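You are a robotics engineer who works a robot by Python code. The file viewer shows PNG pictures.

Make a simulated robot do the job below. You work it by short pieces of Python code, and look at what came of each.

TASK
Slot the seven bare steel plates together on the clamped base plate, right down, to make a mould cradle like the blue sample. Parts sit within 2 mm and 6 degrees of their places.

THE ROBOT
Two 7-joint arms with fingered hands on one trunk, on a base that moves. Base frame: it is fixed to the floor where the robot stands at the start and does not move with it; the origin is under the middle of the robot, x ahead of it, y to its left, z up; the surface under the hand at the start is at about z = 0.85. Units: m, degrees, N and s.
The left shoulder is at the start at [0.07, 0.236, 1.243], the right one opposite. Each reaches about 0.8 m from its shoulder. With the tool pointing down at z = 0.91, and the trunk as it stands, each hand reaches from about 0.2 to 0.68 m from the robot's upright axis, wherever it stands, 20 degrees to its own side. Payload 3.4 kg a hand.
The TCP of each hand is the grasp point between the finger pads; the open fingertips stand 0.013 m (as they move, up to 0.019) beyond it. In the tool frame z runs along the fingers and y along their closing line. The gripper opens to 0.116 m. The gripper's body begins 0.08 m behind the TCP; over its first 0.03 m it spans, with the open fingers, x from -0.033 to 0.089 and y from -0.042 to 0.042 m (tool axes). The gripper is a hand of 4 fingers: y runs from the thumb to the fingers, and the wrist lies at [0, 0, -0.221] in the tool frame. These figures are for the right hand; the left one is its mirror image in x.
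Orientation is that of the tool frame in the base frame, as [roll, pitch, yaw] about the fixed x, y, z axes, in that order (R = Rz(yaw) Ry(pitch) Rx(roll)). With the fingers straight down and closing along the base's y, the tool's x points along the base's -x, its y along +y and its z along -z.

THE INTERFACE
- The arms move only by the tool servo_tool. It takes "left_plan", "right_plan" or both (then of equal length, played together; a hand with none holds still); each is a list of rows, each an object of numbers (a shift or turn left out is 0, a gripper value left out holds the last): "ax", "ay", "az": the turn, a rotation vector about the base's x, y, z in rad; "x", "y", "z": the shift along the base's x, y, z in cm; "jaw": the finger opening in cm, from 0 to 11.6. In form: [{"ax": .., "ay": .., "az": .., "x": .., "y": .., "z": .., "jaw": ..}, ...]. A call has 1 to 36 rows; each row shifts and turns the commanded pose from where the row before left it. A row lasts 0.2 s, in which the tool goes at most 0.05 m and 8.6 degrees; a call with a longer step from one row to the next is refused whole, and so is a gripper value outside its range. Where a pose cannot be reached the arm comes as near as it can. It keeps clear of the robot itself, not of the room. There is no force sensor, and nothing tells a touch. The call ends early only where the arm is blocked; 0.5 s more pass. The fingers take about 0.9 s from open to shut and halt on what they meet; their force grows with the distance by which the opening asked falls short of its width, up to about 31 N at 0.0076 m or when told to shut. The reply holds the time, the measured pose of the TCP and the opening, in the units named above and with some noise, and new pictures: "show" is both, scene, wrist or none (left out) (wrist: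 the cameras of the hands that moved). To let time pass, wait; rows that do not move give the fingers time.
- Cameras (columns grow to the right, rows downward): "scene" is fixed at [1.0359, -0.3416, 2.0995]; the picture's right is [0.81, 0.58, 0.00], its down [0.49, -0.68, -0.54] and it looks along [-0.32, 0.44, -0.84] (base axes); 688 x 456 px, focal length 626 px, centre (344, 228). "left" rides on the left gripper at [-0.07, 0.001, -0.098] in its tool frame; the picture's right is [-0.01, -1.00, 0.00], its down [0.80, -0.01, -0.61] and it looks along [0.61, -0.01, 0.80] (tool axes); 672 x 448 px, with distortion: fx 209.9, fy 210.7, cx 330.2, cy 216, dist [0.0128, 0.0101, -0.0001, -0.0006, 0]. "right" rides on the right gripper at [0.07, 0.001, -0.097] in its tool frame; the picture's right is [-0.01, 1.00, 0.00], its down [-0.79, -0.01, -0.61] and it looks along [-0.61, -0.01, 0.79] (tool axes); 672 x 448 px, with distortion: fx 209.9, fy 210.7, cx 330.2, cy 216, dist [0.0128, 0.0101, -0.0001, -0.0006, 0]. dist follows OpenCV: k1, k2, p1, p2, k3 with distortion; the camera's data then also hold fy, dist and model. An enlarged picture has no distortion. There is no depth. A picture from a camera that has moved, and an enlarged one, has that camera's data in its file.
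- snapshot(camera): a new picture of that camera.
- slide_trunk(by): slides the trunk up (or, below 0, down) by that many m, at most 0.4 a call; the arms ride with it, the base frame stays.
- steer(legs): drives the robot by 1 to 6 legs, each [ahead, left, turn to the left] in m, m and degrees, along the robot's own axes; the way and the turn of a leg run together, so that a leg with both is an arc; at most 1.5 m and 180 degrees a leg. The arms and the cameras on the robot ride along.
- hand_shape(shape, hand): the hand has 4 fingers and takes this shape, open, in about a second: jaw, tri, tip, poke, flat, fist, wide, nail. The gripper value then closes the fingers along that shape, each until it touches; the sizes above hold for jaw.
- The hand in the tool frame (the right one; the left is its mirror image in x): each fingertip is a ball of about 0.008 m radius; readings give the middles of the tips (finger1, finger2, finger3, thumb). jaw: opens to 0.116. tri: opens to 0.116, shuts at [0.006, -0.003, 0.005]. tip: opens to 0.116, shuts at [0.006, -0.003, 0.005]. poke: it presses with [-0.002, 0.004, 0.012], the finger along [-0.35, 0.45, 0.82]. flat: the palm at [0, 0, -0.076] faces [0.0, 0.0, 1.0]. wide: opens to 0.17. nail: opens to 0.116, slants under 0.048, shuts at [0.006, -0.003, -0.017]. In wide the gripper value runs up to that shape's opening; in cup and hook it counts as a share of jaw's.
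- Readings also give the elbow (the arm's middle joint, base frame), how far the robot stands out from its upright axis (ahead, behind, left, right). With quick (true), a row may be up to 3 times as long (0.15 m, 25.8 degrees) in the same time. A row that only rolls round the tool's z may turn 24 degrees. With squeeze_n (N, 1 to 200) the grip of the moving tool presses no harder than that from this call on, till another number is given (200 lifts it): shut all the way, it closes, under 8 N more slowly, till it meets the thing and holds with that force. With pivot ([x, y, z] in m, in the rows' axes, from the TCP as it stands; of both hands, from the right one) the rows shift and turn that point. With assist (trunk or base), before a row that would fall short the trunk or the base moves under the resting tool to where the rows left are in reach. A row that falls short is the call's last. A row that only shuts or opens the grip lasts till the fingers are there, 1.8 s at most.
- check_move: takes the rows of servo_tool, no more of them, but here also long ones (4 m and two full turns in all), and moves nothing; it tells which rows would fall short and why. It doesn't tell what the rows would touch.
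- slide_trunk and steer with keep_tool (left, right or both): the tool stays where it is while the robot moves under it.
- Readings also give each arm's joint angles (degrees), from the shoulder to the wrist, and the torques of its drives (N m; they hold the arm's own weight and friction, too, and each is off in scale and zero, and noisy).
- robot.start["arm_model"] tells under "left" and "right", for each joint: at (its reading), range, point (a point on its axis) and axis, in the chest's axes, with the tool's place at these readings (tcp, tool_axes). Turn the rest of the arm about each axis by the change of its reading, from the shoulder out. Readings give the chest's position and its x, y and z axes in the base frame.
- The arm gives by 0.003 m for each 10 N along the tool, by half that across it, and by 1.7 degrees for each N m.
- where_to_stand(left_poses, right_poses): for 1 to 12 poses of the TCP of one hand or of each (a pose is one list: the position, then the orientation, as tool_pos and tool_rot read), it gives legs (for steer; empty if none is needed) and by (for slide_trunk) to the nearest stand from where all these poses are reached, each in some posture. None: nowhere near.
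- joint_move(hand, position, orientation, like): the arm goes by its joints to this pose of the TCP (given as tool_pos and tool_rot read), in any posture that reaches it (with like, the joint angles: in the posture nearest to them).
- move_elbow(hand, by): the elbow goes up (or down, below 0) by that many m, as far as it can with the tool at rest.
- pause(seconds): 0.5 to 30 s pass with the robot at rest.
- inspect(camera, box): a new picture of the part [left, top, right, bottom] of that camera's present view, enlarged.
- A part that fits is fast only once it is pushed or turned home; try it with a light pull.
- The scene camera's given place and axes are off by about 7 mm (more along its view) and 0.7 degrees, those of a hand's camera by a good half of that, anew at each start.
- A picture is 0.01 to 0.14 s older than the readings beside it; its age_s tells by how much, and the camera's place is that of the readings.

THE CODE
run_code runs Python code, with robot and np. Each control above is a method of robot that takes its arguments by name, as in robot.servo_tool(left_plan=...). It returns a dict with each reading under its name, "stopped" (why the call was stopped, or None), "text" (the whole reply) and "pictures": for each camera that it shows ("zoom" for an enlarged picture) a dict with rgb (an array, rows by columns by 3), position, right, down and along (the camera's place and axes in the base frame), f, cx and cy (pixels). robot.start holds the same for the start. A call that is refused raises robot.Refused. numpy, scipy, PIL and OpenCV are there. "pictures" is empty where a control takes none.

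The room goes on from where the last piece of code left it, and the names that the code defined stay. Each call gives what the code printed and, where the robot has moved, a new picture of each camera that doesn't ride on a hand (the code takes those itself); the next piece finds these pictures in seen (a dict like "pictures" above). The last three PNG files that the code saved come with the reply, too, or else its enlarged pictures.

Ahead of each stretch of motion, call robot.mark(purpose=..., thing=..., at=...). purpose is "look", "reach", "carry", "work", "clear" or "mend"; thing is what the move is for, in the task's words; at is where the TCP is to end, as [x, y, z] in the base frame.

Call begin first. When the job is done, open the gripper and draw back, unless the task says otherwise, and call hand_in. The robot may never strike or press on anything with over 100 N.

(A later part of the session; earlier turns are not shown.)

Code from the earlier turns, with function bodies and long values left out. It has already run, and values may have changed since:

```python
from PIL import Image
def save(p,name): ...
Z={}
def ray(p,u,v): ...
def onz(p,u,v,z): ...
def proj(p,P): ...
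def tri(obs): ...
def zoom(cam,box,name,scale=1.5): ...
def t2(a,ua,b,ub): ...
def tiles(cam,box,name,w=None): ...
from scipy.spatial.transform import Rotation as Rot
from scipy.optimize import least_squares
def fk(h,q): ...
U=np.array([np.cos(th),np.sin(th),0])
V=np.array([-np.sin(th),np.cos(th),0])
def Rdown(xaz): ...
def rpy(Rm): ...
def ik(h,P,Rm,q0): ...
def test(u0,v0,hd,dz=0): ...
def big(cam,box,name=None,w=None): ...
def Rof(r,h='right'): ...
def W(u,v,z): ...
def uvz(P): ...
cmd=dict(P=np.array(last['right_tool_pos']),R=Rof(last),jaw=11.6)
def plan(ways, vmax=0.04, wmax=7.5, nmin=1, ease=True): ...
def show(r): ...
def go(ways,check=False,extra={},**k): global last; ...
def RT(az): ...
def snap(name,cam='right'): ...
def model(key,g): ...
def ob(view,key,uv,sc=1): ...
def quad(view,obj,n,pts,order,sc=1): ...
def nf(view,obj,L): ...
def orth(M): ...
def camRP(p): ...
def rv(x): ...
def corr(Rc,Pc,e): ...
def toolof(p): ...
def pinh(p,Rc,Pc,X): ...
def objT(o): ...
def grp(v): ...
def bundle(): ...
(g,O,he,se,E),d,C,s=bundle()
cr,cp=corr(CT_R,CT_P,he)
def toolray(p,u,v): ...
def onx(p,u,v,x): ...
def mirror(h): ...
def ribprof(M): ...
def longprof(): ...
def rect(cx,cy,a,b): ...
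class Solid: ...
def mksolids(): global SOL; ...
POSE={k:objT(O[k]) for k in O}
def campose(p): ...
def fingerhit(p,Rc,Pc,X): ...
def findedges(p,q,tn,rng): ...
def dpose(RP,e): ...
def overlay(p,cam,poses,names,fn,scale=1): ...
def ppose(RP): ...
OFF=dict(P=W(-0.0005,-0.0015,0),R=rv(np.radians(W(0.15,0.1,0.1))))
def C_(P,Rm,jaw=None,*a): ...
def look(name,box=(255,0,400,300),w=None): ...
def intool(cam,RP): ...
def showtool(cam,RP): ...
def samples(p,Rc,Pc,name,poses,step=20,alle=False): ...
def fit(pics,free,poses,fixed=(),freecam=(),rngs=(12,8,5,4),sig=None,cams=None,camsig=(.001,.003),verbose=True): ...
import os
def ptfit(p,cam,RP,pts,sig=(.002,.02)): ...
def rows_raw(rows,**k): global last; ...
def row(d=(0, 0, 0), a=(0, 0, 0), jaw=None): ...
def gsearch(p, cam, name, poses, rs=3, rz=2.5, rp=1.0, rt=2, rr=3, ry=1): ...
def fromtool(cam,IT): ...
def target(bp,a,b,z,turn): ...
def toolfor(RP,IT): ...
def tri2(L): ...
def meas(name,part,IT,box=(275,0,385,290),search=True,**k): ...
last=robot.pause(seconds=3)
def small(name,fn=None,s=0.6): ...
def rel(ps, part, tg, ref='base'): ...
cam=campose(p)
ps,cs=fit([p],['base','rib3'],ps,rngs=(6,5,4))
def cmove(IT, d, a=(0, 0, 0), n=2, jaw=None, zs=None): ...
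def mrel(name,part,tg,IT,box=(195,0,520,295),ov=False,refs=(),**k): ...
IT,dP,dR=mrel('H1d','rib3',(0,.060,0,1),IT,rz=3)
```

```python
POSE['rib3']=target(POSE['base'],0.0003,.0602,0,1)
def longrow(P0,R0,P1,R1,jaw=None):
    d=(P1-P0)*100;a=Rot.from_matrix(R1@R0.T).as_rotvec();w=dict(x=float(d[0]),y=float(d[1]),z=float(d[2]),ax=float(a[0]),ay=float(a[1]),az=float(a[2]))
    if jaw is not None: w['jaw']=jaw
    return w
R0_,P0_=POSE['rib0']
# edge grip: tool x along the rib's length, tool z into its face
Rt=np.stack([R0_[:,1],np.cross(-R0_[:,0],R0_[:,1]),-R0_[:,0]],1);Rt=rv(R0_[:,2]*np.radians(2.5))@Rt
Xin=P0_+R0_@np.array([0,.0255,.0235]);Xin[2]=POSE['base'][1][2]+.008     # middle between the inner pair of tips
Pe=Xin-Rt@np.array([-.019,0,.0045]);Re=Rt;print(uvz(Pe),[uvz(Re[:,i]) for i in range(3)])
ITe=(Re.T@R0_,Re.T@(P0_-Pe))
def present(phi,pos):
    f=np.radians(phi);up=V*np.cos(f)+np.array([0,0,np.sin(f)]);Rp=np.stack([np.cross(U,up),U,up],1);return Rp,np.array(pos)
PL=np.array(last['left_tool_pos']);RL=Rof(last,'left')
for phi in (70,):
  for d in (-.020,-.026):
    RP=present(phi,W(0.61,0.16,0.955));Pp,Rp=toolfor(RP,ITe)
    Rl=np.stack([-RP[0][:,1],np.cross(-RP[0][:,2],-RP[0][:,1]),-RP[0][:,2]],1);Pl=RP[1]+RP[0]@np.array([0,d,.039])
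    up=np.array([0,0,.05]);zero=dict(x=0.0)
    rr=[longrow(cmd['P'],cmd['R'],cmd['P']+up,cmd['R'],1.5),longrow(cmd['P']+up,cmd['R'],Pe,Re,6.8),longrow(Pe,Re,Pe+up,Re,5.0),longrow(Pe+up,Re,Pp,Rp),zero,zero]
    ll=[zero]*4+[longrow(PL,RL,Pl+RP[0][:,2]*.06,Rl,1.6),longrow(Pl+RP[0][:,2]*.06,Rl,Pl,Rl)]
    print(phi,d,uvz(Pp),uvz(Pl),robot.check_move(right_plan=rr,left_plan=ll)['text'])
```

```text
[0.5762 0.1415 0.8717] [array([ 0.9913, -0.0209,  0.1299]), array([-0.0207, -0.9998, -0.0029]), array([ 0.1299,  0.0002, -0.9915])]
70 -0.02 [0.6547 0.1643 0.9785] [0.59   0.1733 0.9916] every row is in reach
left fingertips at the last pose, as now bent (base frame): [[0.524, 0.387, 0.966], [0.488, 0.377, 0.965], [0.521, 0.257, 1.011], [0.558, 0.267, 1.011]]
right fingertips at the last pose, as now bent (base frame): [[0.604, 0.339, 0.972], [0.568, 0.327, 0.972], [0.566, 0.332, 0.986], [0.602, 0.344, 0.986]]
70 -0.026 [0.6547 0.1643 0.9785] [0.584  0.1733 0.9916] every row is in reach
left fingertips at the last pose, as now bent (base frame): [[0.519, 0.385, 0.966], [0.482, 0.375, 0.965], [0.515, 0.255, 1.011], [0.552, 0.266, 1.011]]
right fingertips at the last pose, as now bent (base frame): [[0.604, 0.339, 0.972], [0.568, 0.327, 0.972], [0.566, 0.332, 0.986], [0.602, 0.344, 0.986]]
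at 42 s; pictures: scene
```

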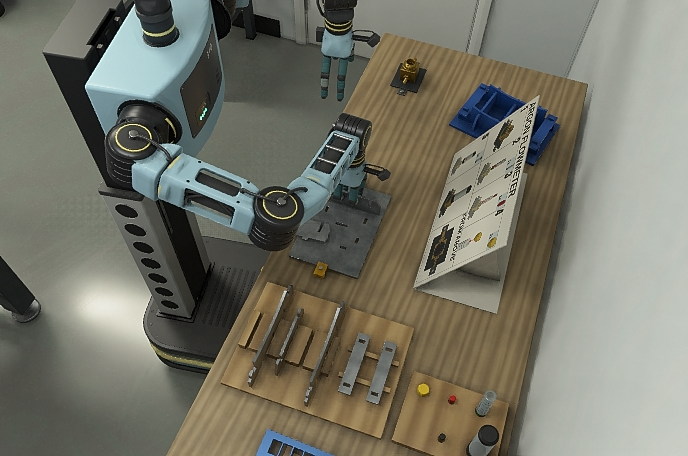

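```python
robot.mark(purpose='clear',thing='second outer rib plate',at=[float(x) for x in W(0.621,0.249,0.935)])
rows_raw([row(jaw=0.9),row((0,0,1.5),jaw=1.6),row((0,0,4)),row((0,0,14)),row((0,0,17))])
robot.mark(purpose='mend',thing='fallen outer rib plate',at=[float(x) for x in Pe])
OFF['P']=W(-0.0013,-0.001,0.0016);OFF['R']=rv(np.radians(W(-0.25,0.15,-0.15)))
go([C_(W(0.59,0.175,0.93),Re,5.5,0.03),C_(Pe-Re[:,2]*.028,Re,7.0,0.02)])
p=look('E0',(170,0,500,300),w=130);cam=campose(p)
ps,cs=fit([p],['base','rib0'],POSE,rngs=(30,16,8,4));overlay(p,cam,ps,['base','rib0'],'ov');os.remove('E0.png');small('ov',s=.7)
a=intool(cam,ps['rib0']);print(a[1]*1000,a[0]);print(ITe[1]*1000,ITe[0])
print(ps['base'][0].T@(ps['rib0'][1]-ps['base'][1]),POSE['base'][0].T@(POSE['rib0'][1]-POSE['base'][1]))
```

```text
t 43.9 stopped None uvz [0.6216 0.2478 0.9311] err mm [-0.8 -2.1  1.5] rot err [-0.37  0.22 -0.21] w 0.0158
  q [78.9, 15.1, -93.2, 92.8, -101.7, 85.1, -1.8] tau [16.79, -1.32, 8.26, 1.17, 0.03, 0.11, -0.05]
  tips [[0.0198, 0.0162, 0.0051], [-0.0189, 0.0164, 0.0039], [-0.0188, -0.0163, 0.0048], [0.0188, -0.016, 0.005]]
t 46.1 stopped None uvz [0.5717 0.1417 0.899 ] err mm [-2.2 -0.8  1.1] rot err [-0.32  0.21  0.05] w 0.072
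  q [76.8, 37.5, -102.1, 122.7, -117.5, 80.2, 9.7] tau [13.36, -1.25, 6.3, 1.91, -0.12, 0.08, 0.05]
  tips [[0.0187, 0.043, 0.0054], [-0.0185, 0.0429, 0.0054], [-0.0187, -0.0421, 0.0052], [0.0189, -0.0428, 0.0047]]
 pic 0 base n 124 med 0.36 inl 0.94 dT 0.07
 pic 0 rib0 n 180 med 0.4 inl 0.89 dT 0.07
  base d mm [-0.31 -0.23  0.74] deg [ 0.09  0.16 -0.07] sd [0.03 0.03 0.06] [0.05 0.05 0.03]
  rib0 d mm [-0.29  0.45  0.05] deg [ 0.21 -0.16 -0.06] sd [0.06 0.03 0.18] [0.21 0.09 0.05]
[-45.2099  22.3662  33.7332] [[-0.0479  0.9988  0.0056]
 [ 0.0031  0.0058 -1.    ]
 [-0.9988 -0.0479 -0.0034]]
[-44.5213  23.501    5.9601] [[-0.0436  0.999  -0.    ]
 [-0.      0.     -1.    ]
 [-0.999  -0.0436 -0.    ]]
[-0.0899 -0.0692  0.0023] [-0.09   -0.0698  0.0031]
at 46 s; pictures: scene, ov.png
```

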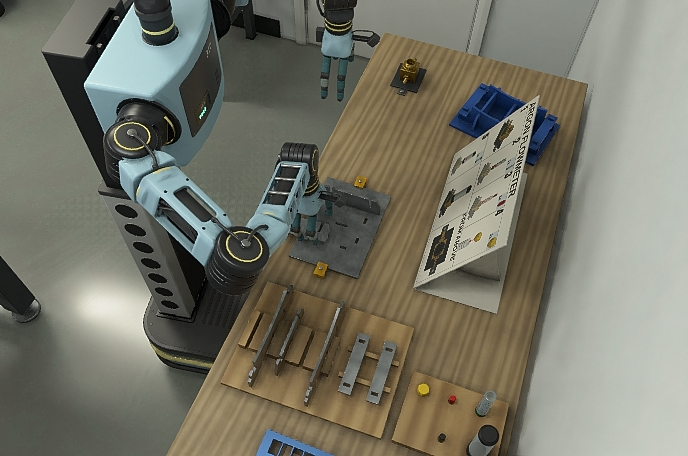

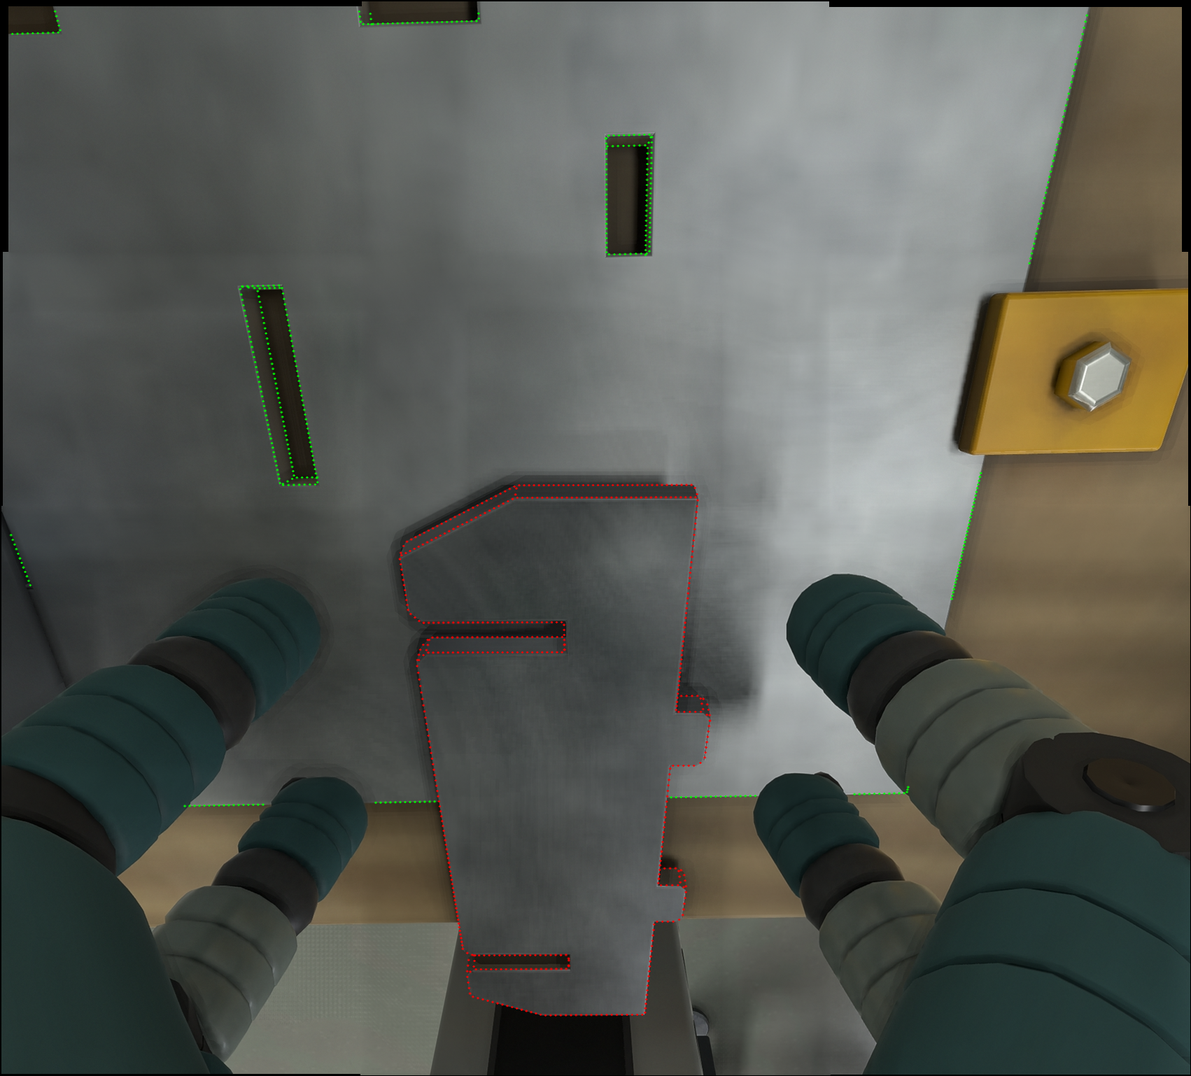

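```python
Rt=cam[0]@cr.T;Pt=cam[1]-Rt@cp;Rb,Pb=ps['base'];Rr0,Pr0=ps['rib0']
tip=Pt+Rt@np.array([-.019,0,.005]);want=Pr0+Rr0@np.array([0,.026,.0235])
dv=Rb.T@(want-tip);dv[2]=.0068-(Rb.T@(tip-Pb))[2];print(dv*1000)
d=dv*1000
rows_raw([row((d[0]*.5,d[1],-9),jaw=6.9),row((d[0]*.5,0,-10),jaw=6.6),row((0,0,(d[2]+19)*.65)),row((0,0,(d[2]+19)*.35))])
p=look('E1',(200,60,460,290),w=130);cam=campose(p)
ps,cs=fit([p],['base','rib0'],ps,rngs=(30,16,8,4));overlay(p,cam,ps,['base','rib0'],'ov');os.remove('E1.png');small('ov',s=.8)
a=intool(cam,ps['rib0']);print(a[1]*1000,a[0])
Rt=cam[0]@cr.T;Pt=cam[1]-Rt@cp
for t in last['right_fingertips']:
    X=Pt+Rt@np.array(t);print((ps['rib0'][0].T@(X-ps['rib0'][1])*1000).round(1),(ps['base'][0].T@(X-ps['base'][1]))[2]*1000)
```

```text
[  3.5046   0.9663 -27.4742]
t 47.3 stopped None uvz [0.5771 0.1429 0.8739] err mm [-0.3 -0.5  3.5] rot err [-0.42  0.21  0.14] w 0.0656
  q [74.3, 36.2, -103.9, 119.1, -120.6, 77.7, 9.1] tau [10.81, -0.87, 4.7, 1.01, 0.01, 0.0, -0.05]
  tips [[0.0184, 0.0402, 0.0057], [-0.0191, 0.041, 0.0053], [-0.0187, -0.0403, 0.0048], [0.0193, -0.041, 0.0052]]
 pic 0 base n 64 med 0.12 inl 0.88 dT 0.02
 pic 0 rib0 n 153 med 0.27 inl 0.93 dT 0.02
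  base d mm [0.69 0.31 0.22] deg [-0.11 -0.31  0.14] sd [0.05 0.04 0.11] [0.08 0.09 0.05]
  rib0 d mm [1.01 0.15 0.34] deg [-0.44  0.04  0.02] sd [0.07 0.04 0.2 ] [0.24 0.15 0.06]
[-45.7542  23.8522   7.6217] [[-0.046   0.9989  0.0063]
 [-0.0022  0.0062 -1.    ]
 [-0.9989 -0.046   0.0019]]
[ -1.1  64.3 -15.9] 12.858540631505186
[  1.1  26.8 -17. ] 8.48488313883418
[ 1.7 26.8 64.3] 9.073675832557676
[-0.4 64.7 65.3] 13.510881633043951
at 47 s; pictures: scene, ov.png
```

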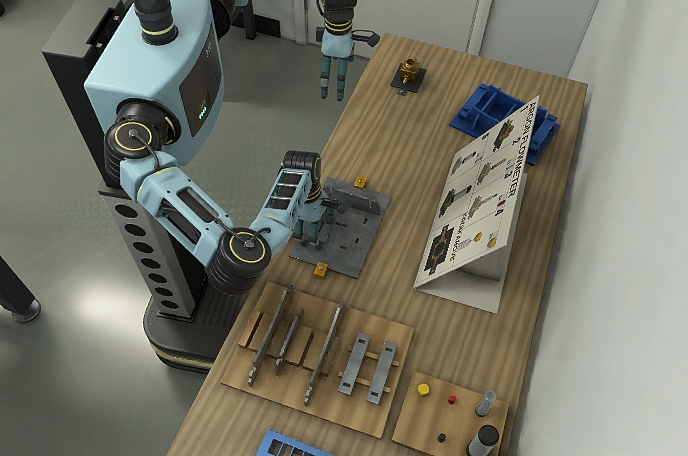

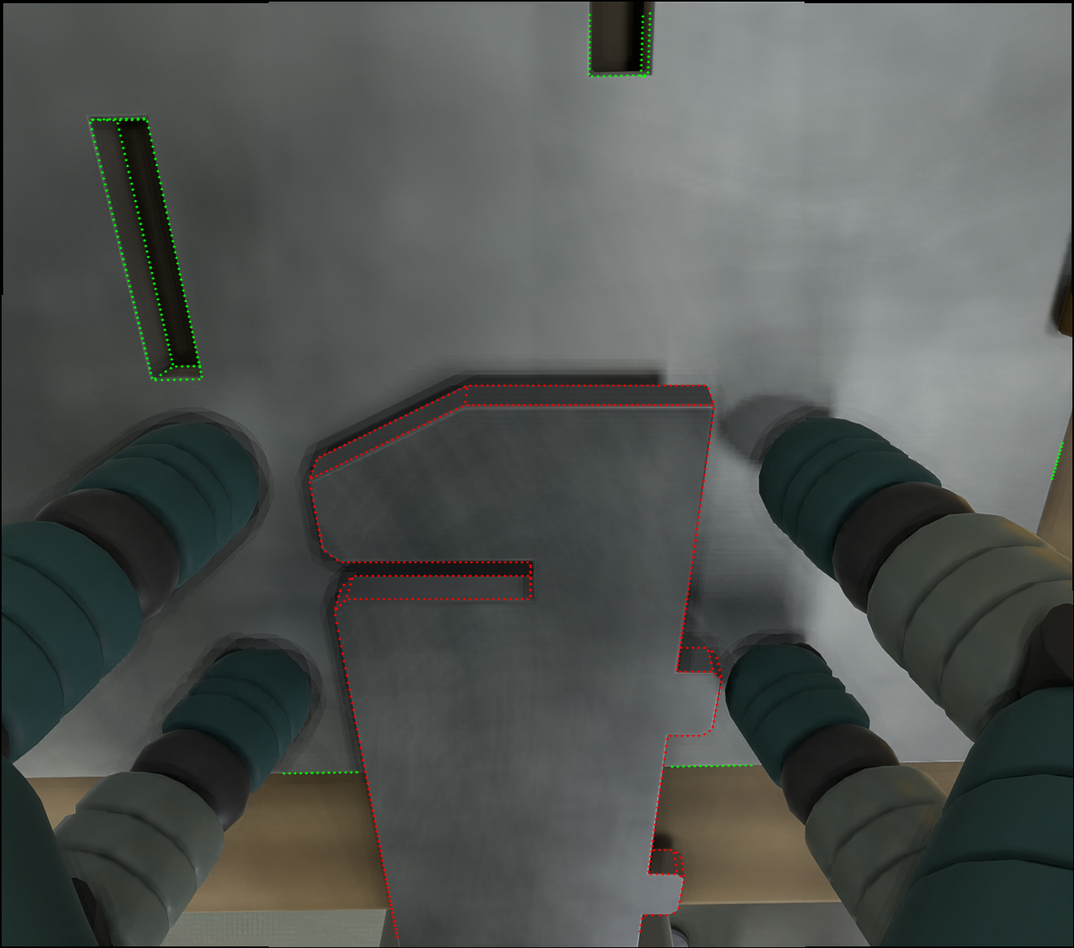

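```python
rows_raw([row((-1.5,-1.5,0.2)),row(),dict(jaw=0)],squeeze_n=7)
def edgelook(name,ps,base=True):
    p=look(name,(200,60,460,290),w=130);cam=campose(p)
    ps,cs=fit([p],['base','rib0'] if base else ['rib0'],ps,rngs=(40,24,12,6,4),sig={'rib0':(.004,.05)});overlay(p,cam,ps,['base','rib0'],'ov');os.remove(name+'.png');small('ov',s=.8)
    a=intool(cam,ps['rib0']);print(a[1]*1000,a[0])
    Rt=cam[0]@cr.T;Pt=cam[1]-Rt@cp
    for t in last['right_fingertips']:
        X=Pt+Rt@np.array(t);print((ps['rib0'][0].T@(X-ps['rib0'][1])*1000).round(1),(ps['base'][0].T@(X-ps['base'][1]))[2]*1000)
    return ps,a
ps,ITe=edgelook('E2',ps)
```

```text
t 49.2 stopped None uvz [0.575  0.1418 0.8738] err mm [-0.8 -0.1  3.2] rot err [-0.32  0.31  0.15] w 0.0488
  q [74.2, 36.5, -103.9, 119.5, -120.6, 77.5, 9.1] tau [11.55, -0.56, 4.88, 1.24, -0.08, 0.04, -0.03]
  tips [[0.0184, 0.0298, 0.0044], [-0.02, 0.0357, 0.004], [-0.0181, -0.0332, 0.0036], [0.0199, -0.0321, 0.0041]]
 pic 0 base n 61 med 0.13 inl 0.98 dT -0.05
 pic 0 rib0 n 113 med 0.4 inl 0.98 dT -0.05
  base d mm [-0.8   0.03 -0.37] deg [0.1  0.34 0.03] sd [0.04 0.05 0.12] [0.1  0.14 0.06]
  rib0 d mm [ 0.22  0.19 -0.27] deg [ 0.09  0.65 -0.34] sd [0.13 0.04 0.25] [0.36 0.22 0.09]
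[-42.7309  22.8273   7.8904] [[-0.0371  0.9992  0.013 ]
 [-0.0039  0.0128 -0.9999]
 [-0.9993 -0.0372  0.0034]]
[ 1.2 61.3 -6.2] 13.926048911119274
[  3.   23.  -12.6] 9.302995600936168
[ 3.6 24.1 56.3] 10.0114838332251
[ 1.7 62.  55.7] 14.476678965429848
at 49 s; pictures: scene, ov.png
```

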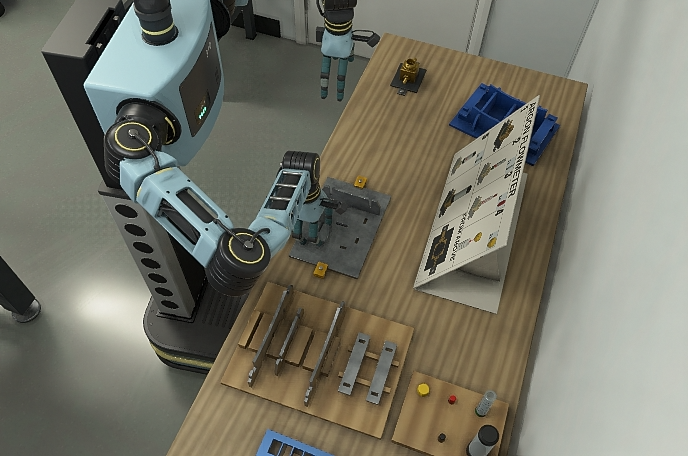

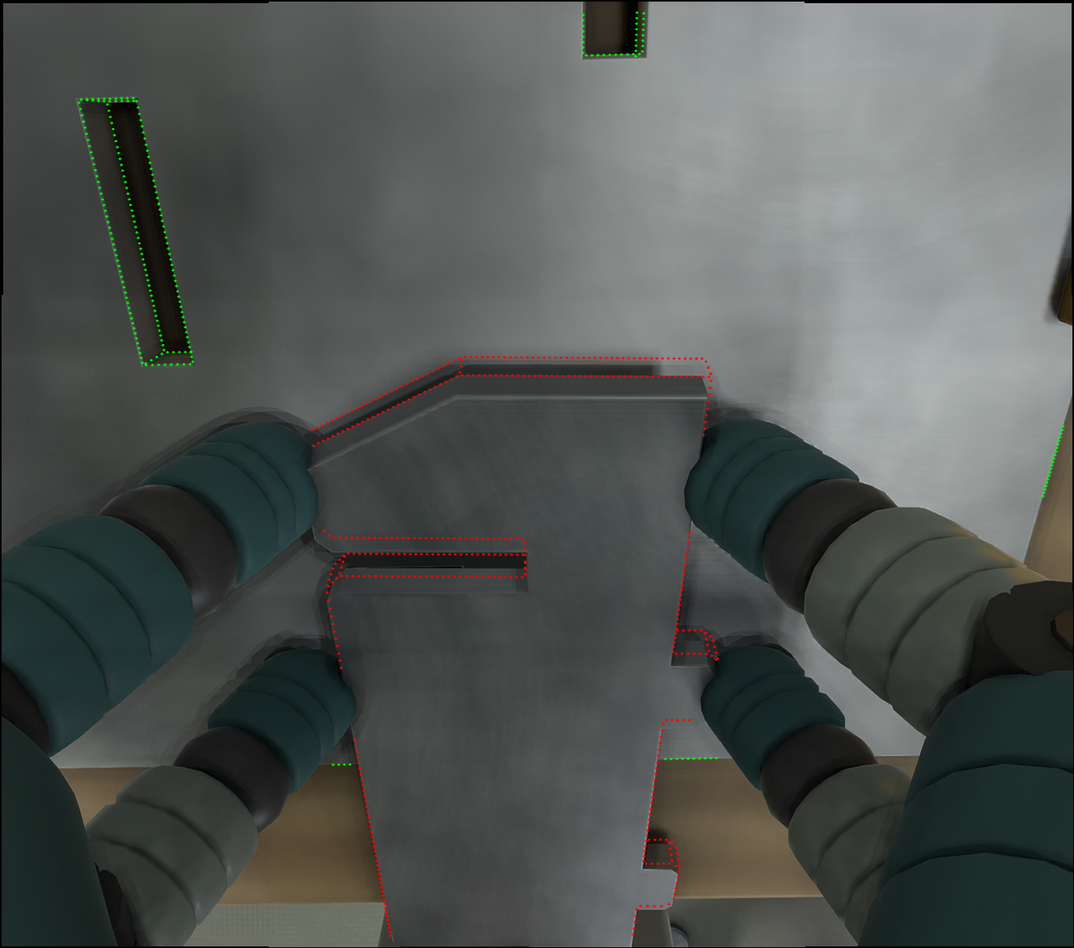

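```python
p=Z['E2'];cam=campose(p);P1=dict(ps)
def pk(L,s): return [(X,(u/s,v/s)) for X,(u,v) in L]
pts=pk([((.00275,.076,0),(707,399)),((.00275,.076,.0297),(455,398)),((-.00275,.076,0),(702,377)),((.00275,.0532,.022),(528,555)),((.00275,.0468,.022),(528,590)),((.00275,.033,0),(671,665)),((.00275,.019,0),(663,729)),((.00275,-.019,0),(642,870)),((.00275,-.033,0),(636,910)),((.00275,.066,.05),(309,468))],.8)
P1['rib0']=ptfit(p,cam,POSE['rib0'],pts,sig=(.003,.03))
ps,cs=fit([p],['rib0'],P1,rngs=(5,4));overlay(p,cam,ps,['base','rib0'],'ov');small('ov',s=.8)
def tipsin(cam,ps):
    a=intool(cam,ps['rib0']);print(a[1]*1000,a[0]);Rt=cam[0]@cr.T;Pt=cam[1]-Rt@cp
    for t in last['right_fingertips']:
        X=Pt+Rt@np.array(t);print((ps['rib0'][0].T@(X-ps['rib0'][1])*1000).round(1),(ps['base'][0].T@(X-ps['base'][1]))[2]*1000)
    return a
ITe=tipsin(cam,ps)
```

```text
ptfit res [ 0.2 -0.7  6.8 -2.2 -0.9  3.  -3.1 -1.7 -2.7  1.2 -0.   0.3 -0.9  0.6  1.8 -1.6  2.3  0.2 -3.   0.7] d [-1.7786  0.5567 -1.3465] [-1.0231  0.2434 -0.2584]
 pic 0 rib0 n 128 med 0.25 inl 0.96 dT 0.01
  rib0 d mm [0.84 0.31 1.49] deg [ 0.55 -0.29  0.01] sd [0.09 0.04 0.21] [0.25 0.17 0.06]
[-44.5875  22.7689   7.6367] [[-0.0471  0.9988  0.0099]
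 [-0.0091  0.0095 -0.9999]
 [-0.9988 -0.0472  0.0087]]
[ 0.2 63.1 -6.4] 13.926048911119274
[  2.4  24.9 -12.7] 9.302995600936168
[ 3.3 26.1 56.2] 10.0114838332251
[ 1.  64.1 55.5] 14.476678965429848
at 49 s; pictures: ov.png
```

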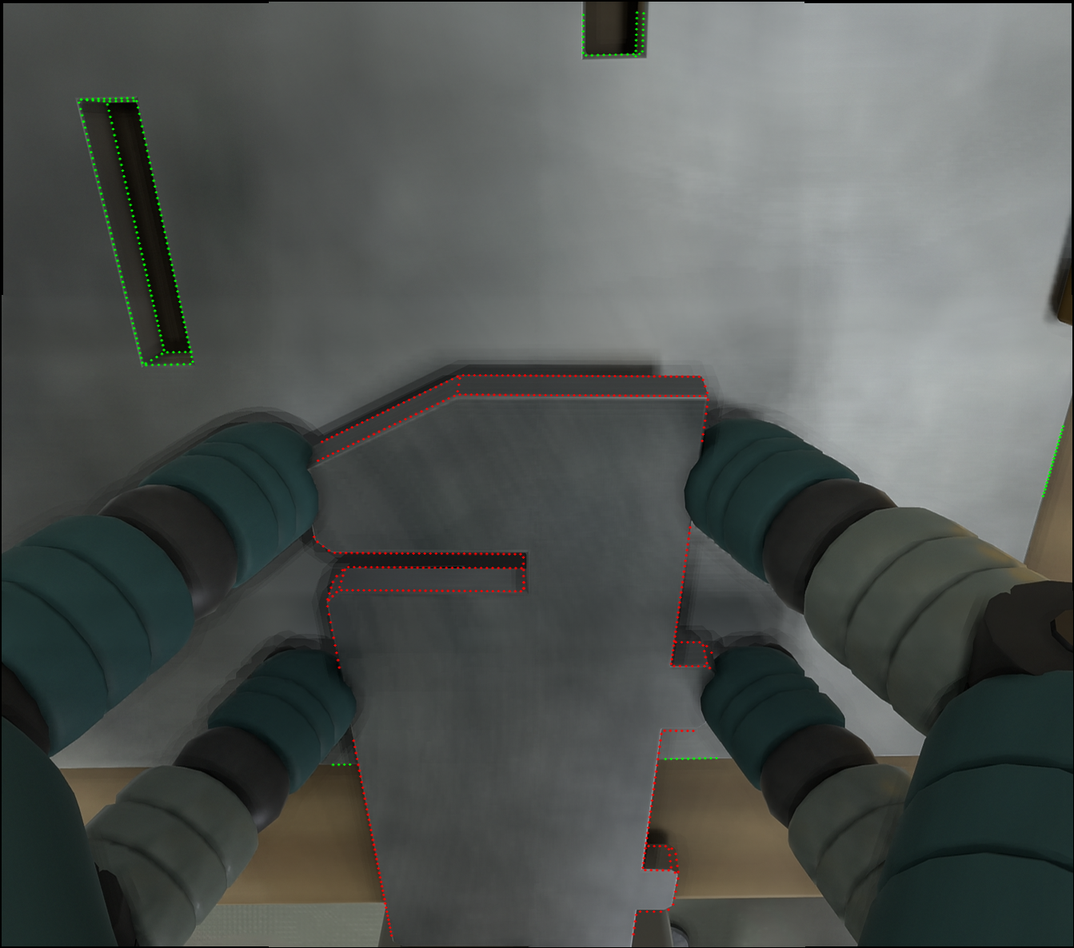

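```python
rows_raw([dict(jaw=0)],squeeze_n=200)
rows_raw([row((0,0,2)),row((0,0,3)),row((0,0,3))])
p=look('E3',(200,60,460,290),w=130);cam=campose(p);P1=dict(POSE);P1['rib0']=fromtool(cam,ITe)
ps,cs=fit([p],['base'],P1,rngs=(30,16,8,4))
ps,cs=fit([p],['rib0'],ps,rngs=(12,8,5,4),sig={'rib0':(.004,.05)});overlay(p,cam,ps,['base','rib0'],'ov');os.remove('E3.png');small('ov',s=.8)
ITe2=tipsin(cam,ps)
```

```text
t 50.2 stopped None uvz [0.575  0.1418 0.8735] err mm [-0.8 -0.1  2.9] rot err [-0.41  0.41  0.14] w 0.0478
  q [74.2, 36.5, -104.0, 119.5, -120.6, 77.6, 9.1] tau [12.0, -0.28, 4.9, 1.59, -0.32, 0.15, -0.04]
  tips [[0.0186, 0.0286, 0.0034], [-0.0191, 0.0349, 0.0034], [-0.0186, -0.0315, 0.0044], [0.0191, -0.0303, 0.0043]]
t 51.3 stopped None uvz [0.5744 0.14   0.8799] err mm [-1.4 -1.9  1.3] rot err [-0.22  0.11  0.06] w 0.0176
  q [74.8, 37.0, -103.5, 120.8, -120.4, 78.3, 9.6] tau [12.86, -0.68, 6.2, 1.92, -0.09, 0.08, 0.03]
  tips [[0.019, 0.0015, -0.0021], [-0.0189, 0.0061, -0.0015], [-0.0189, -0.0052, -0.001], [0.0191, -0.0099, 0.0012]]
 pic 0 base n 74 med 0.12 inl 0.96 dT 0.0
  base d mm [-0.91 -0.1   1.34] deg [ 0.01 -0.23  0.07] sd [0.05 0.05 0.12] [0.09 0.09 0.05]
 pic 0 rib0 n 32 med 0.52 inl 0.97 dT -0.05
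  rib0 d mm [ 0.35 -0.88  2.73] deg [1.12 2.04 0.69] sd [0.41 0.28 1.05] [0.85 0.68 0.34]
[-43.8626  23.6367   4.9791] [[-0.0112  0.9999  0.0007]
 [ 0.0116  0.0008 -0.9999]
 [-0.9999 -0.0112 -0.0116]]
[ 6.1 62.9 22.3] 27.277106236256195
[ 6.  25.  17.6] 21.805590499024877
[ 5.4 25.  28.9] 21.341825051047
[ 2.7 63.  33.6] 24.049617378727945
at 52 s; pictures: scene, ov.png
```

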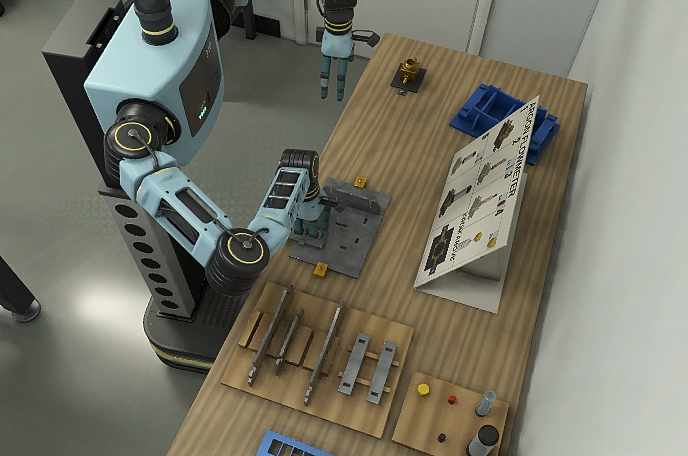

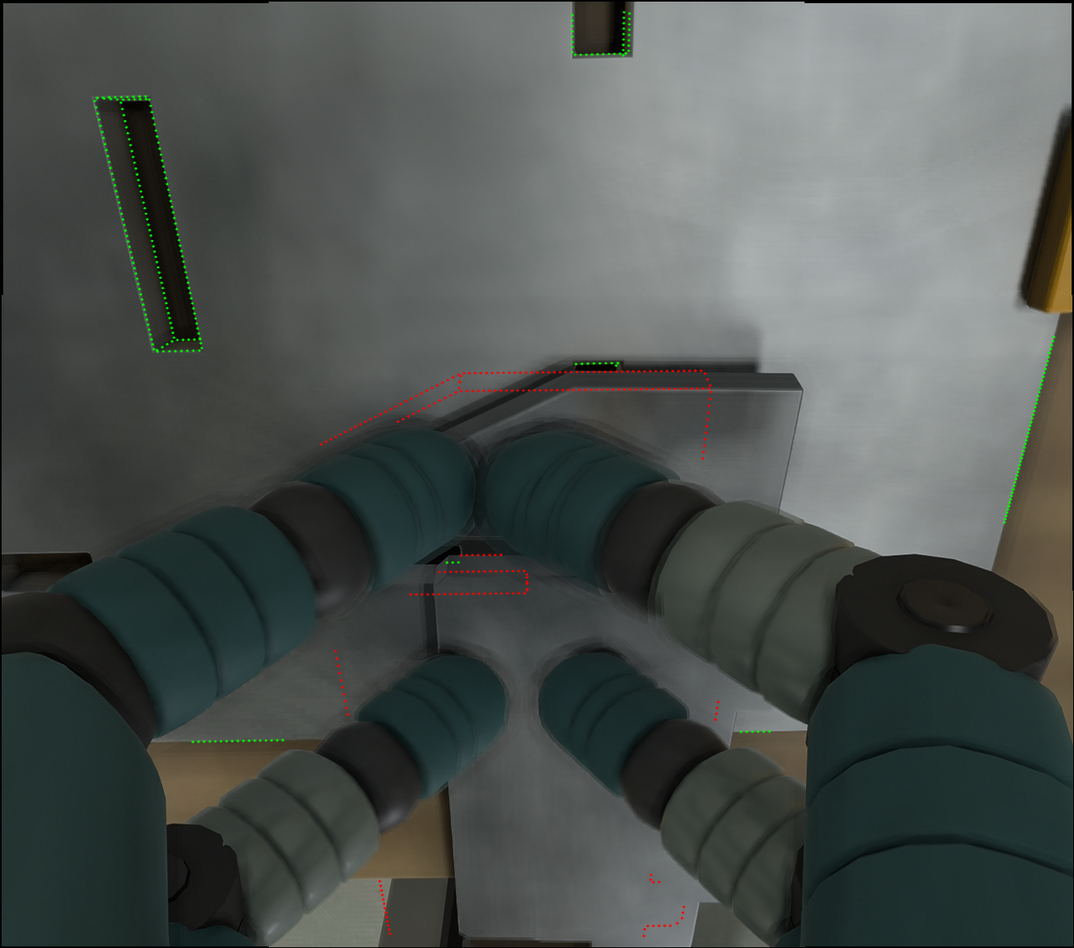

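```python
q=big('scene',[255,190,370,266],'S_d3');q['read']=last
small('S_d3',s=1.8)
zoom('right',[250,150,420,263],'r_f',1.6)
snap('r5');print(last['text'])
```

```text
time_s: 51.3
left_tool_pos: [0.3873, 0.5528, 1.0918]
left_tool_rot: [-180.0, -0.2, -155.2]
left_gripper_width: 0.1158
left_shape: jaw
left_fingertips: [[-0.0179, 0.0662, 0.0055], [0.0195, 0.0663, 0.0047], [0.0191, -0.0661, 0.0054], [-0.0186, -0.0655, 0.0048]]
left_joint angles: [75.8, 60.9, -60.7, 130.6, -84.2, 107.2, -21.2]
left_joint torques: [9.8, 1.43, 5.78, -0.21, -0.03, -0.03, 0.05]
left_elbow: [0.1563, 0.7316, 1.2224]
right_tool_pos: [0.5161, 0.2884, 0.8799]
right_tool_rot: [-179.8, -7.5, 14.5]
right_gripper_width: 0.0176
right_shape: jaw
right_fingertips: [[0.019, 0.0015, -0.0021], [-0.0189, 0.0061, -0.0015], [-0.0189, -0.0052, -0.001], [0.0191, -0.0099, 0.0012]]
right_joint angles: [74.8, 37.0, -103.5, 120.8, -120.4, 78.3, 9.6]
right_joint torques: [12.86, -0.68, 6.2, 1.92, -0.09, 0.08, 0.03]
right_elbow: [0.5732, -0.0018, 1.1772]
right joints allow a turn about the tool's z of: [200.0, -190.0]
trunk travel left (down, up): [-0.75, 0.19]
robot x, y, heading: [0.1463, 0.219, 24.9]
stands out: [0.453, 0.263, 0.532, 0.443]
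chest position: [0.1503, 0.2197, 1.2459]
chest axes: [[0.908, 0.419, -0.0025], [-0.419, 0.908, -0.0004], [0.0022, 0.0014, 1.0]]
at 52 s; pictures: S_d3.png, r_f.png, r5.png
```

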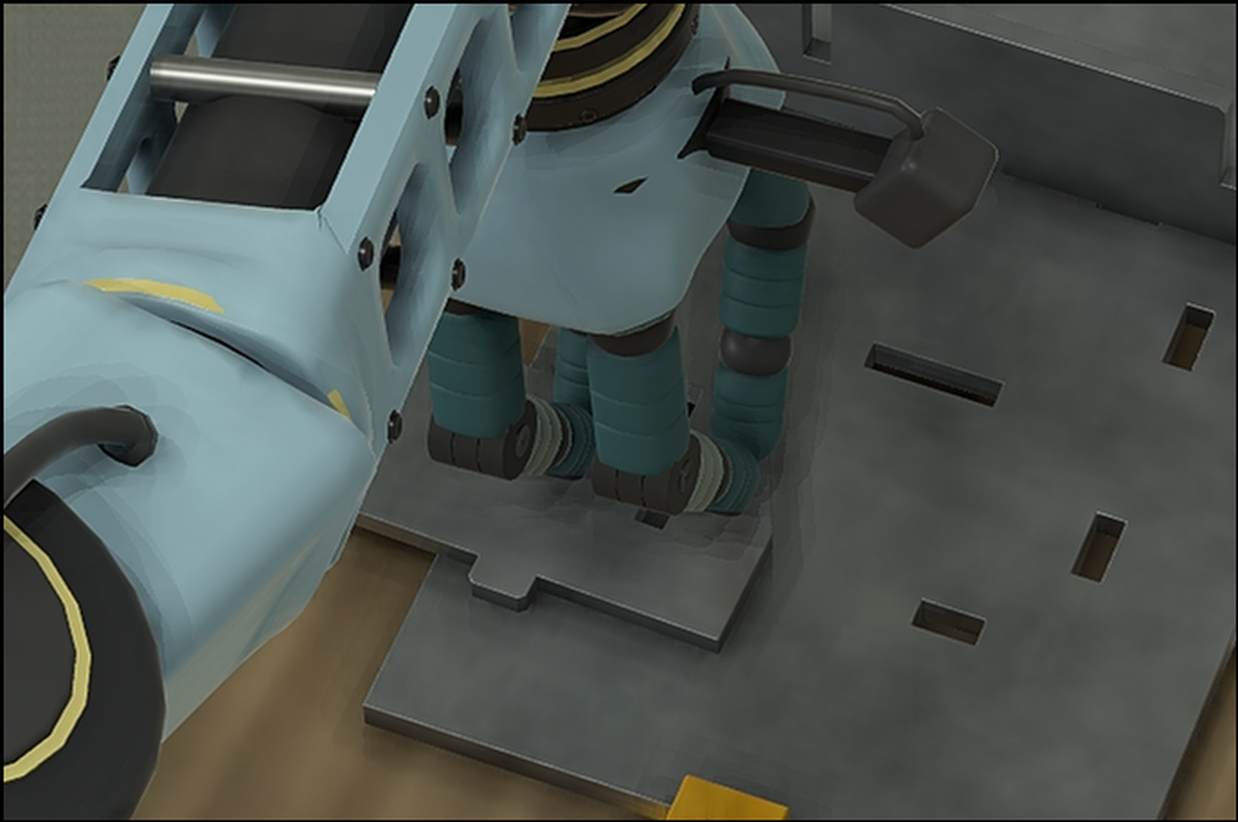

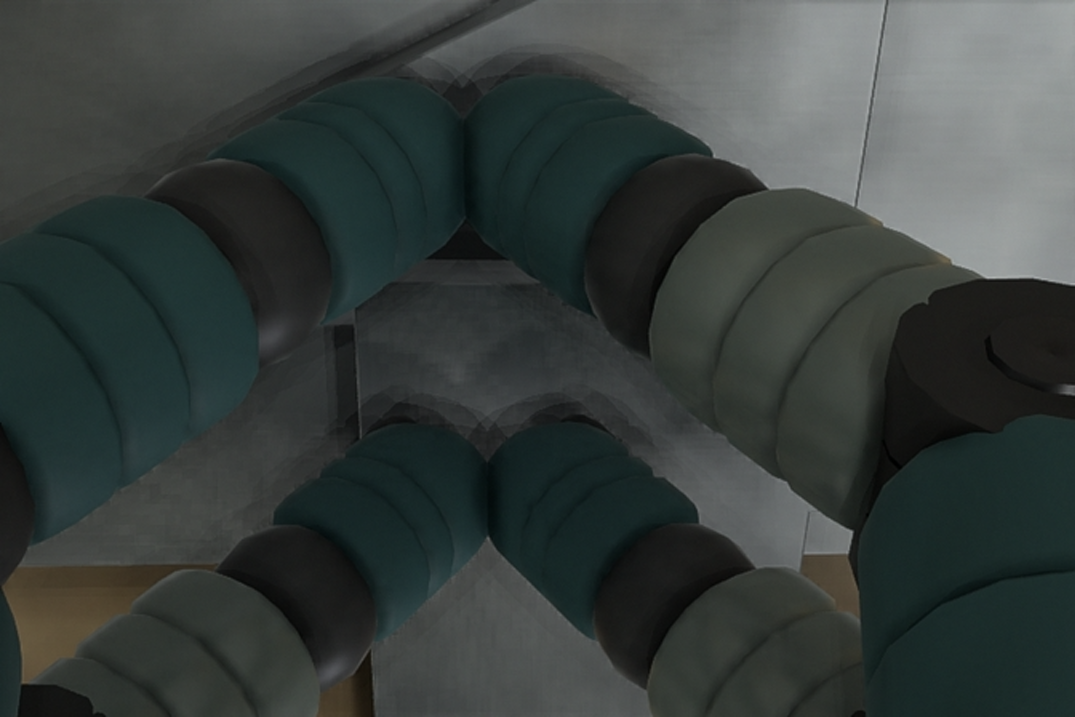

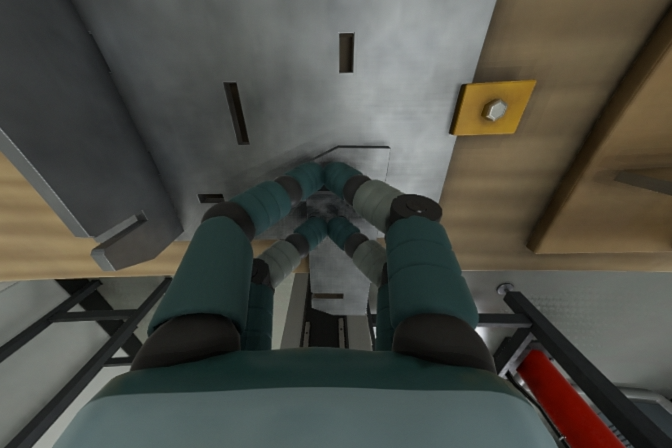

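```python
def mfit(L,RP,sig=(.02,.1)):
    def res(x):
        R_,P_=dpose(RP,x);o=[x/np.repeat(sig,3)]
        for p,cam,pts in L:
            X=np.array([q[0] for q in pts],float);uv=np.array([q[1] for q in pts],float)-.5;o.append((pinh(p,*cam,X@R_.T+P_)-uv).ravel()/1.5)
        return np.concatenate(o)
    s=least_squares(res,np.zeros(6),x_scale=1e-3);print('res',(s.fun[6:]*1.5).round(1));return dpose(RP,s.x)
p=Z['E3'];q=Z['S_d3'];t=.00275
c_=fit([p],[],POSE,fixed=['base'],freecam=[0],rngs=(30,16,8,4))[1][0]
P1=dict(POSE);P1['rib0']=mfit([(p,c_,pk([((t,.076,0),(802,390)),((t,.076,.0297),(570,389))],.8)),(q,campose(q),pk([((t,.076,0),(720,641)),((t,.076,.0297),(771,537)),((t,.033,0),(536,577)),((t,.019,0),(477,554))],1.8))],POSE['rib0'])
ps,cs=fit([p,q],['rib0'],P1,cams=[c_,campose(q)],rngs=(12,8,5,4));POSE['rib0']=ps['rib0']
print(uvz(ps['rib0'][1]),[uvz(ps['rib0'][0][:,i]) for i in range(3)])
Rt=c_[0]@cr.T;Pt=c_[1]-Rt@cp;print(uvz(Pt),uvz(cmd['P']))
for t_ in [(.019,0,.004),(-.019,0,.004)]:
    X=Pt+Rt@np.array(t_);print((ps['rib0'][0].T@(X-ps['rib0'][1])*1000).round(1))
# table edge and height from the hand camera
Rc,Pc=C['R3_rack'];pp=Z['R3_rack']
def plane(p,cam,u,v,z):
    d=cam[0]@np.array([(u-.5-p['cx'])/p['f'],(v-.5-p['cy'])/p['f'],1]);return uvz(cam[1]+d*(z-cam[1][2])/d[2])
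for z in(.847,.849): print(plane(p,c_,250/.8,878/.8,z),plane(p,c_,760/.8,874/.8,z),plane(Z['S_drop2'],campose(Z['S_drop2']),330,2,z),plane(Z['S_drop2'],campose(Z['S_drop2']),85,488,z))
```

```text
pic 0 base n 72 med 0.2 inl 0.99 dT 0.0
  0 d mm [ 0.9   0.04 -1.28] deg [ 0.01  0.04 -0.04] sd [0.15 0.16 0.06] [0.06 0.06 0.05]
res [-4.3 -2.6  5.9 -3.9 -5.6 -9.1 -4.9 -8.5 -4.1 -1.3 -3.7  2.5]
 pic 0 rib0 n 68 med 0.27 inl 0.97 dT 0.11
 pic 1 rib0 n 21 med 0.86 inl 0.62 dT 0.02
  rib0 d mm [0.72 1.88 1.76] deg [ 1.85 -1.12 -1.02] sd [0.09 0.05 0.21] [0.32 0.14 0.08]
[0.5281 0.1052 0.8595] [array([-0.1248,  0.0251,  0.9919]), array([ 0.9915, -0.0347,  0.1256]), array([ 0.0376,  0.9991, -0.0206])]
[0.5747 0.1409 0.8795] [0.5758 0.1419 0.8786]
[11.  66.5 37.4]
[10.7 28.5 36.8]
[0.4934 0.2027 0.847 ] [0.4921 0.0913 0.847 ] [0.4914 0.2747 0.847 ] [0.4931 0.0205 0.847 ]
[0.4954 0.2018 0.849 ] [0.4941 0.092  0.849 ] [0.4921 0.2733 0.849 ] [0.4938 0.0195 0.849 ]
at 52 s; pictures: none, as the robot has not moved
```

```python
p=look('E4',(200,40,470,330),w=130);os.remove('E4.png')
c_=fit([p],[],{k:POSE[k] for k in('base','rib0','rib3')},fixed=['base'],freecam=[0],rngs=(30,16,8,4))[1][0]
P1=dict(POSE);P1['rib0']=mfit([(q,campose(q),pk([((t,.076,0),(720,641)),((t,.076,.0297),(771,537)),((t,.033,0),(536,577)),((t,.019,0),(477,554))],1.8))],POSE['rib0'],sig=(.002,.02))
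ps,cs=fit([p,q],['rib0'],P1,cams=[c_,campose(q)],rngs=(30,20,12,8,5,4),sig={'rib0':(.004,.05)})
print(uvz(ps['rib0'][1]),[uvz(ps['rib0'][0][:,i]) for i in range(3)])
overlay(q,campose(q),ps,['base','rib0'],'ov2',1.5);overlay(p,c_,ps,['base','rib0'],'ov');small('ov',s=.75)
```

```text
pic 0 base n 80 med 0.15 inl 1.0 dT 0.0
  0 d mm [ 0.38  0.82 -1.07] deg [-0.02 -0.03  0.01] sd [0.15 0.14 0.05] [0.05 0.06 0.04]
res [-2.9 -1.6  1.  -1.1  0.4  0.3  1.3  2.2]
 pic 0 rib0 n 121 med 0.43 inl 0.94 dT 0.17
 pic 1 rib0 n 28 med 0.33 inl 0.86 dT -0.0
  rib0 d mm [-0.96  0.66  0.26] deg [1.91 4.36 1.73] sd [0.06 0.04 0.14] [0.23 0.09 0.04]
[0.5284 0.1053 0.8595] [array([-0.0035, -0.0037,  1.    ]), array([ 0.9994, -0.0335,  0.0034]), array([0.0335, 0.9994, 0.0038])]
at 52 s; pictures: ov2.png, ov.png
```

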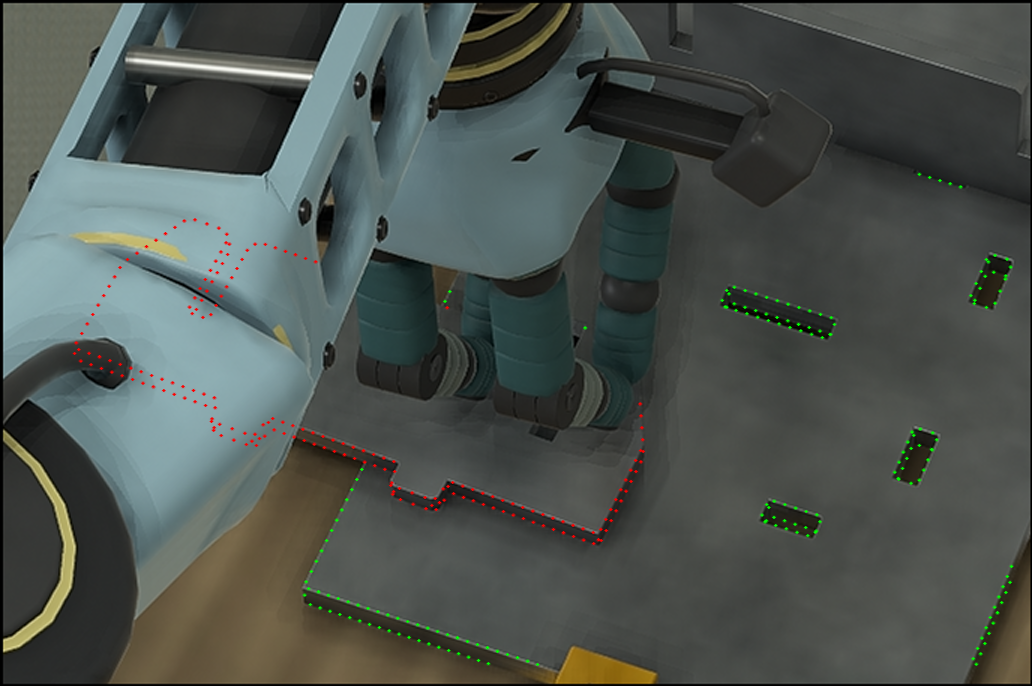

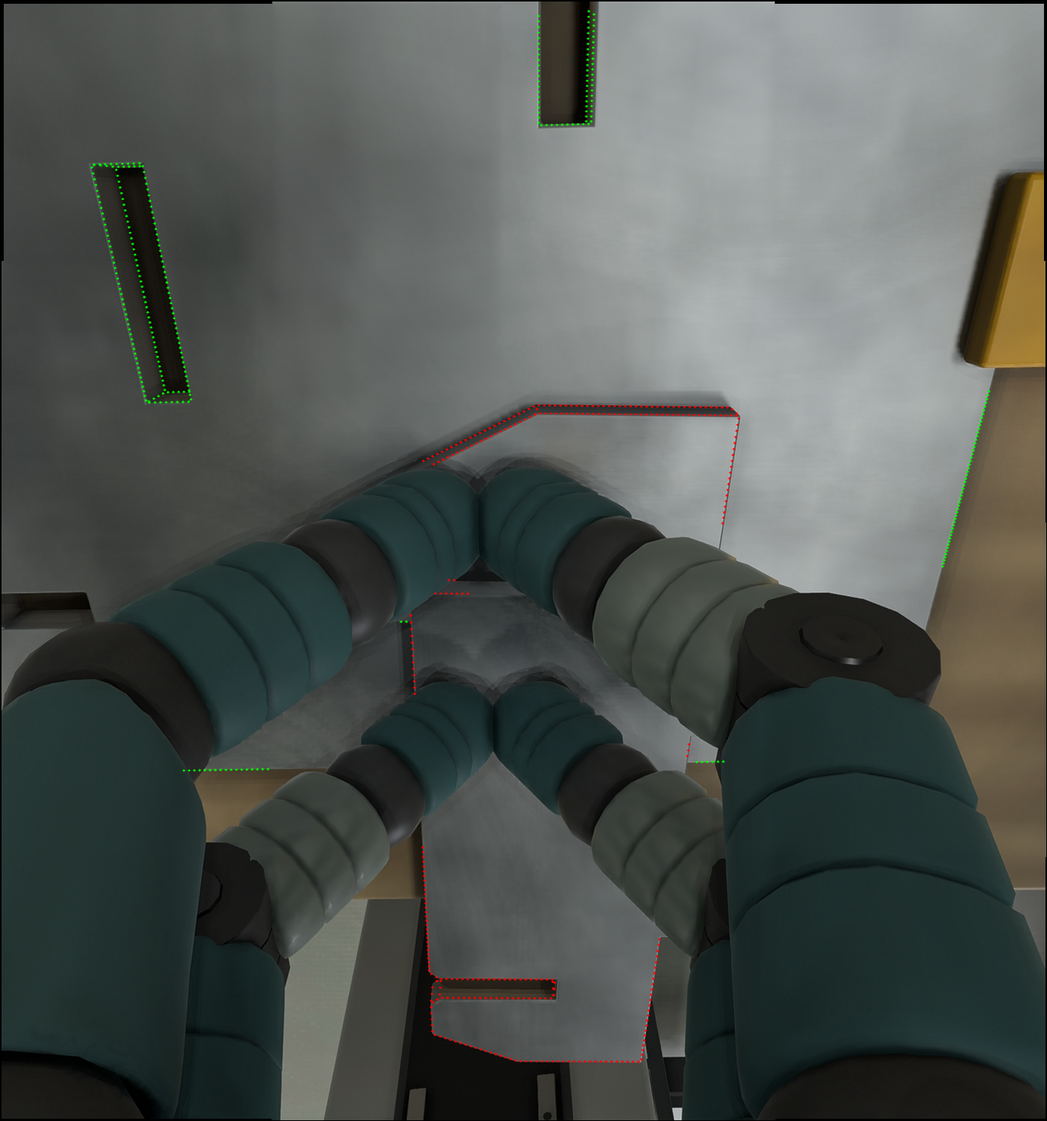

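```python
POSE['rib0']=ps['rib0']
tipc=cmd['P']+cmd['R']@np.array([-.019,0,.004])
R1=rv(V*np.radians(7.5))@cmd['R'];P1_=tipc-R1@np.array([-.019,0,.004])-[0,0,.0025]
go([(P1_,R1,None,0.002),(P1_+U*.024,R1,None,0.006)],wmax=3,ease=False)
p=look('E5',(200,40,470,330),w=130);os.remove('E5.png')
P1=dict(POSE);P1['rib0']=(POSE['rib0'][0],POSE['rib0'][1]+U*.023)
c_=fit([p],[],{k:P1[k] for k in('base','rib0','rib3')},fixed=['base'],freecam=[0],rngs=(30,16,8,4))[1][0]
ps,cs=fit([p],['rib0'],P1,cams=[c_],rngs=(40,25,12,8,5,4),sig={'rib0':(.004,.004,.0004,.003,.003,.05)})
print(uvz(ps['rib0'][1]),[uvz(ps['rib0'][0][:,i]) for i in range(3)])
overlay(p,c_,ps,['base','rib0'],'ov');small('ov',s=.75)
```

```text
t 54.2 stopped None uvz [0.5993 0.1418 0.8772] err mm [-1.2 -0.1  3.6] rot err [-0.18  0.21  0.18] w 0.0001
  q [74.6, 36.1, -100.2, 110.3, -108.8, 76.7, -2.3] tau [14.28, -0.79, 5.96, 0.54, -0.39, -0.01, 0.02]
  tips [[0.0188, 0.004, 0.0047], [-0.0187, 0.0059, 0.0051], [-0.0189, -0.0036, 0.0044], [0.0189, -0.0033, 0.0035]]
 pic 0 base n 73 med 0.55 inl 0.74 dT 0.0
  0 d mm [ 0.81  0.5  -1.18] deg [ 0.02 -0.06 -0.11] sd [0.16 0.14 0.1 ] [0.07 0.08 0.05]
 pic 0 rib0 n 32 med 0.62 inl 0.66 dT 0.0
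  rib0 d mm [-3.32 -0.49  0.03] deg [-0.01 -0.02 -0.48] sd [0.18 0.1  0.18] [0.09 0.08 0.12]
[0.548  0.1048 0.8595] [array([-0.0039, -0.0035,  1.    ]), array([ 0.9991, -0.0419,  0.0038]), array([0.0419, 0.9991, 0.0037])]
at 54 s; pictures: scene, ov.png
```

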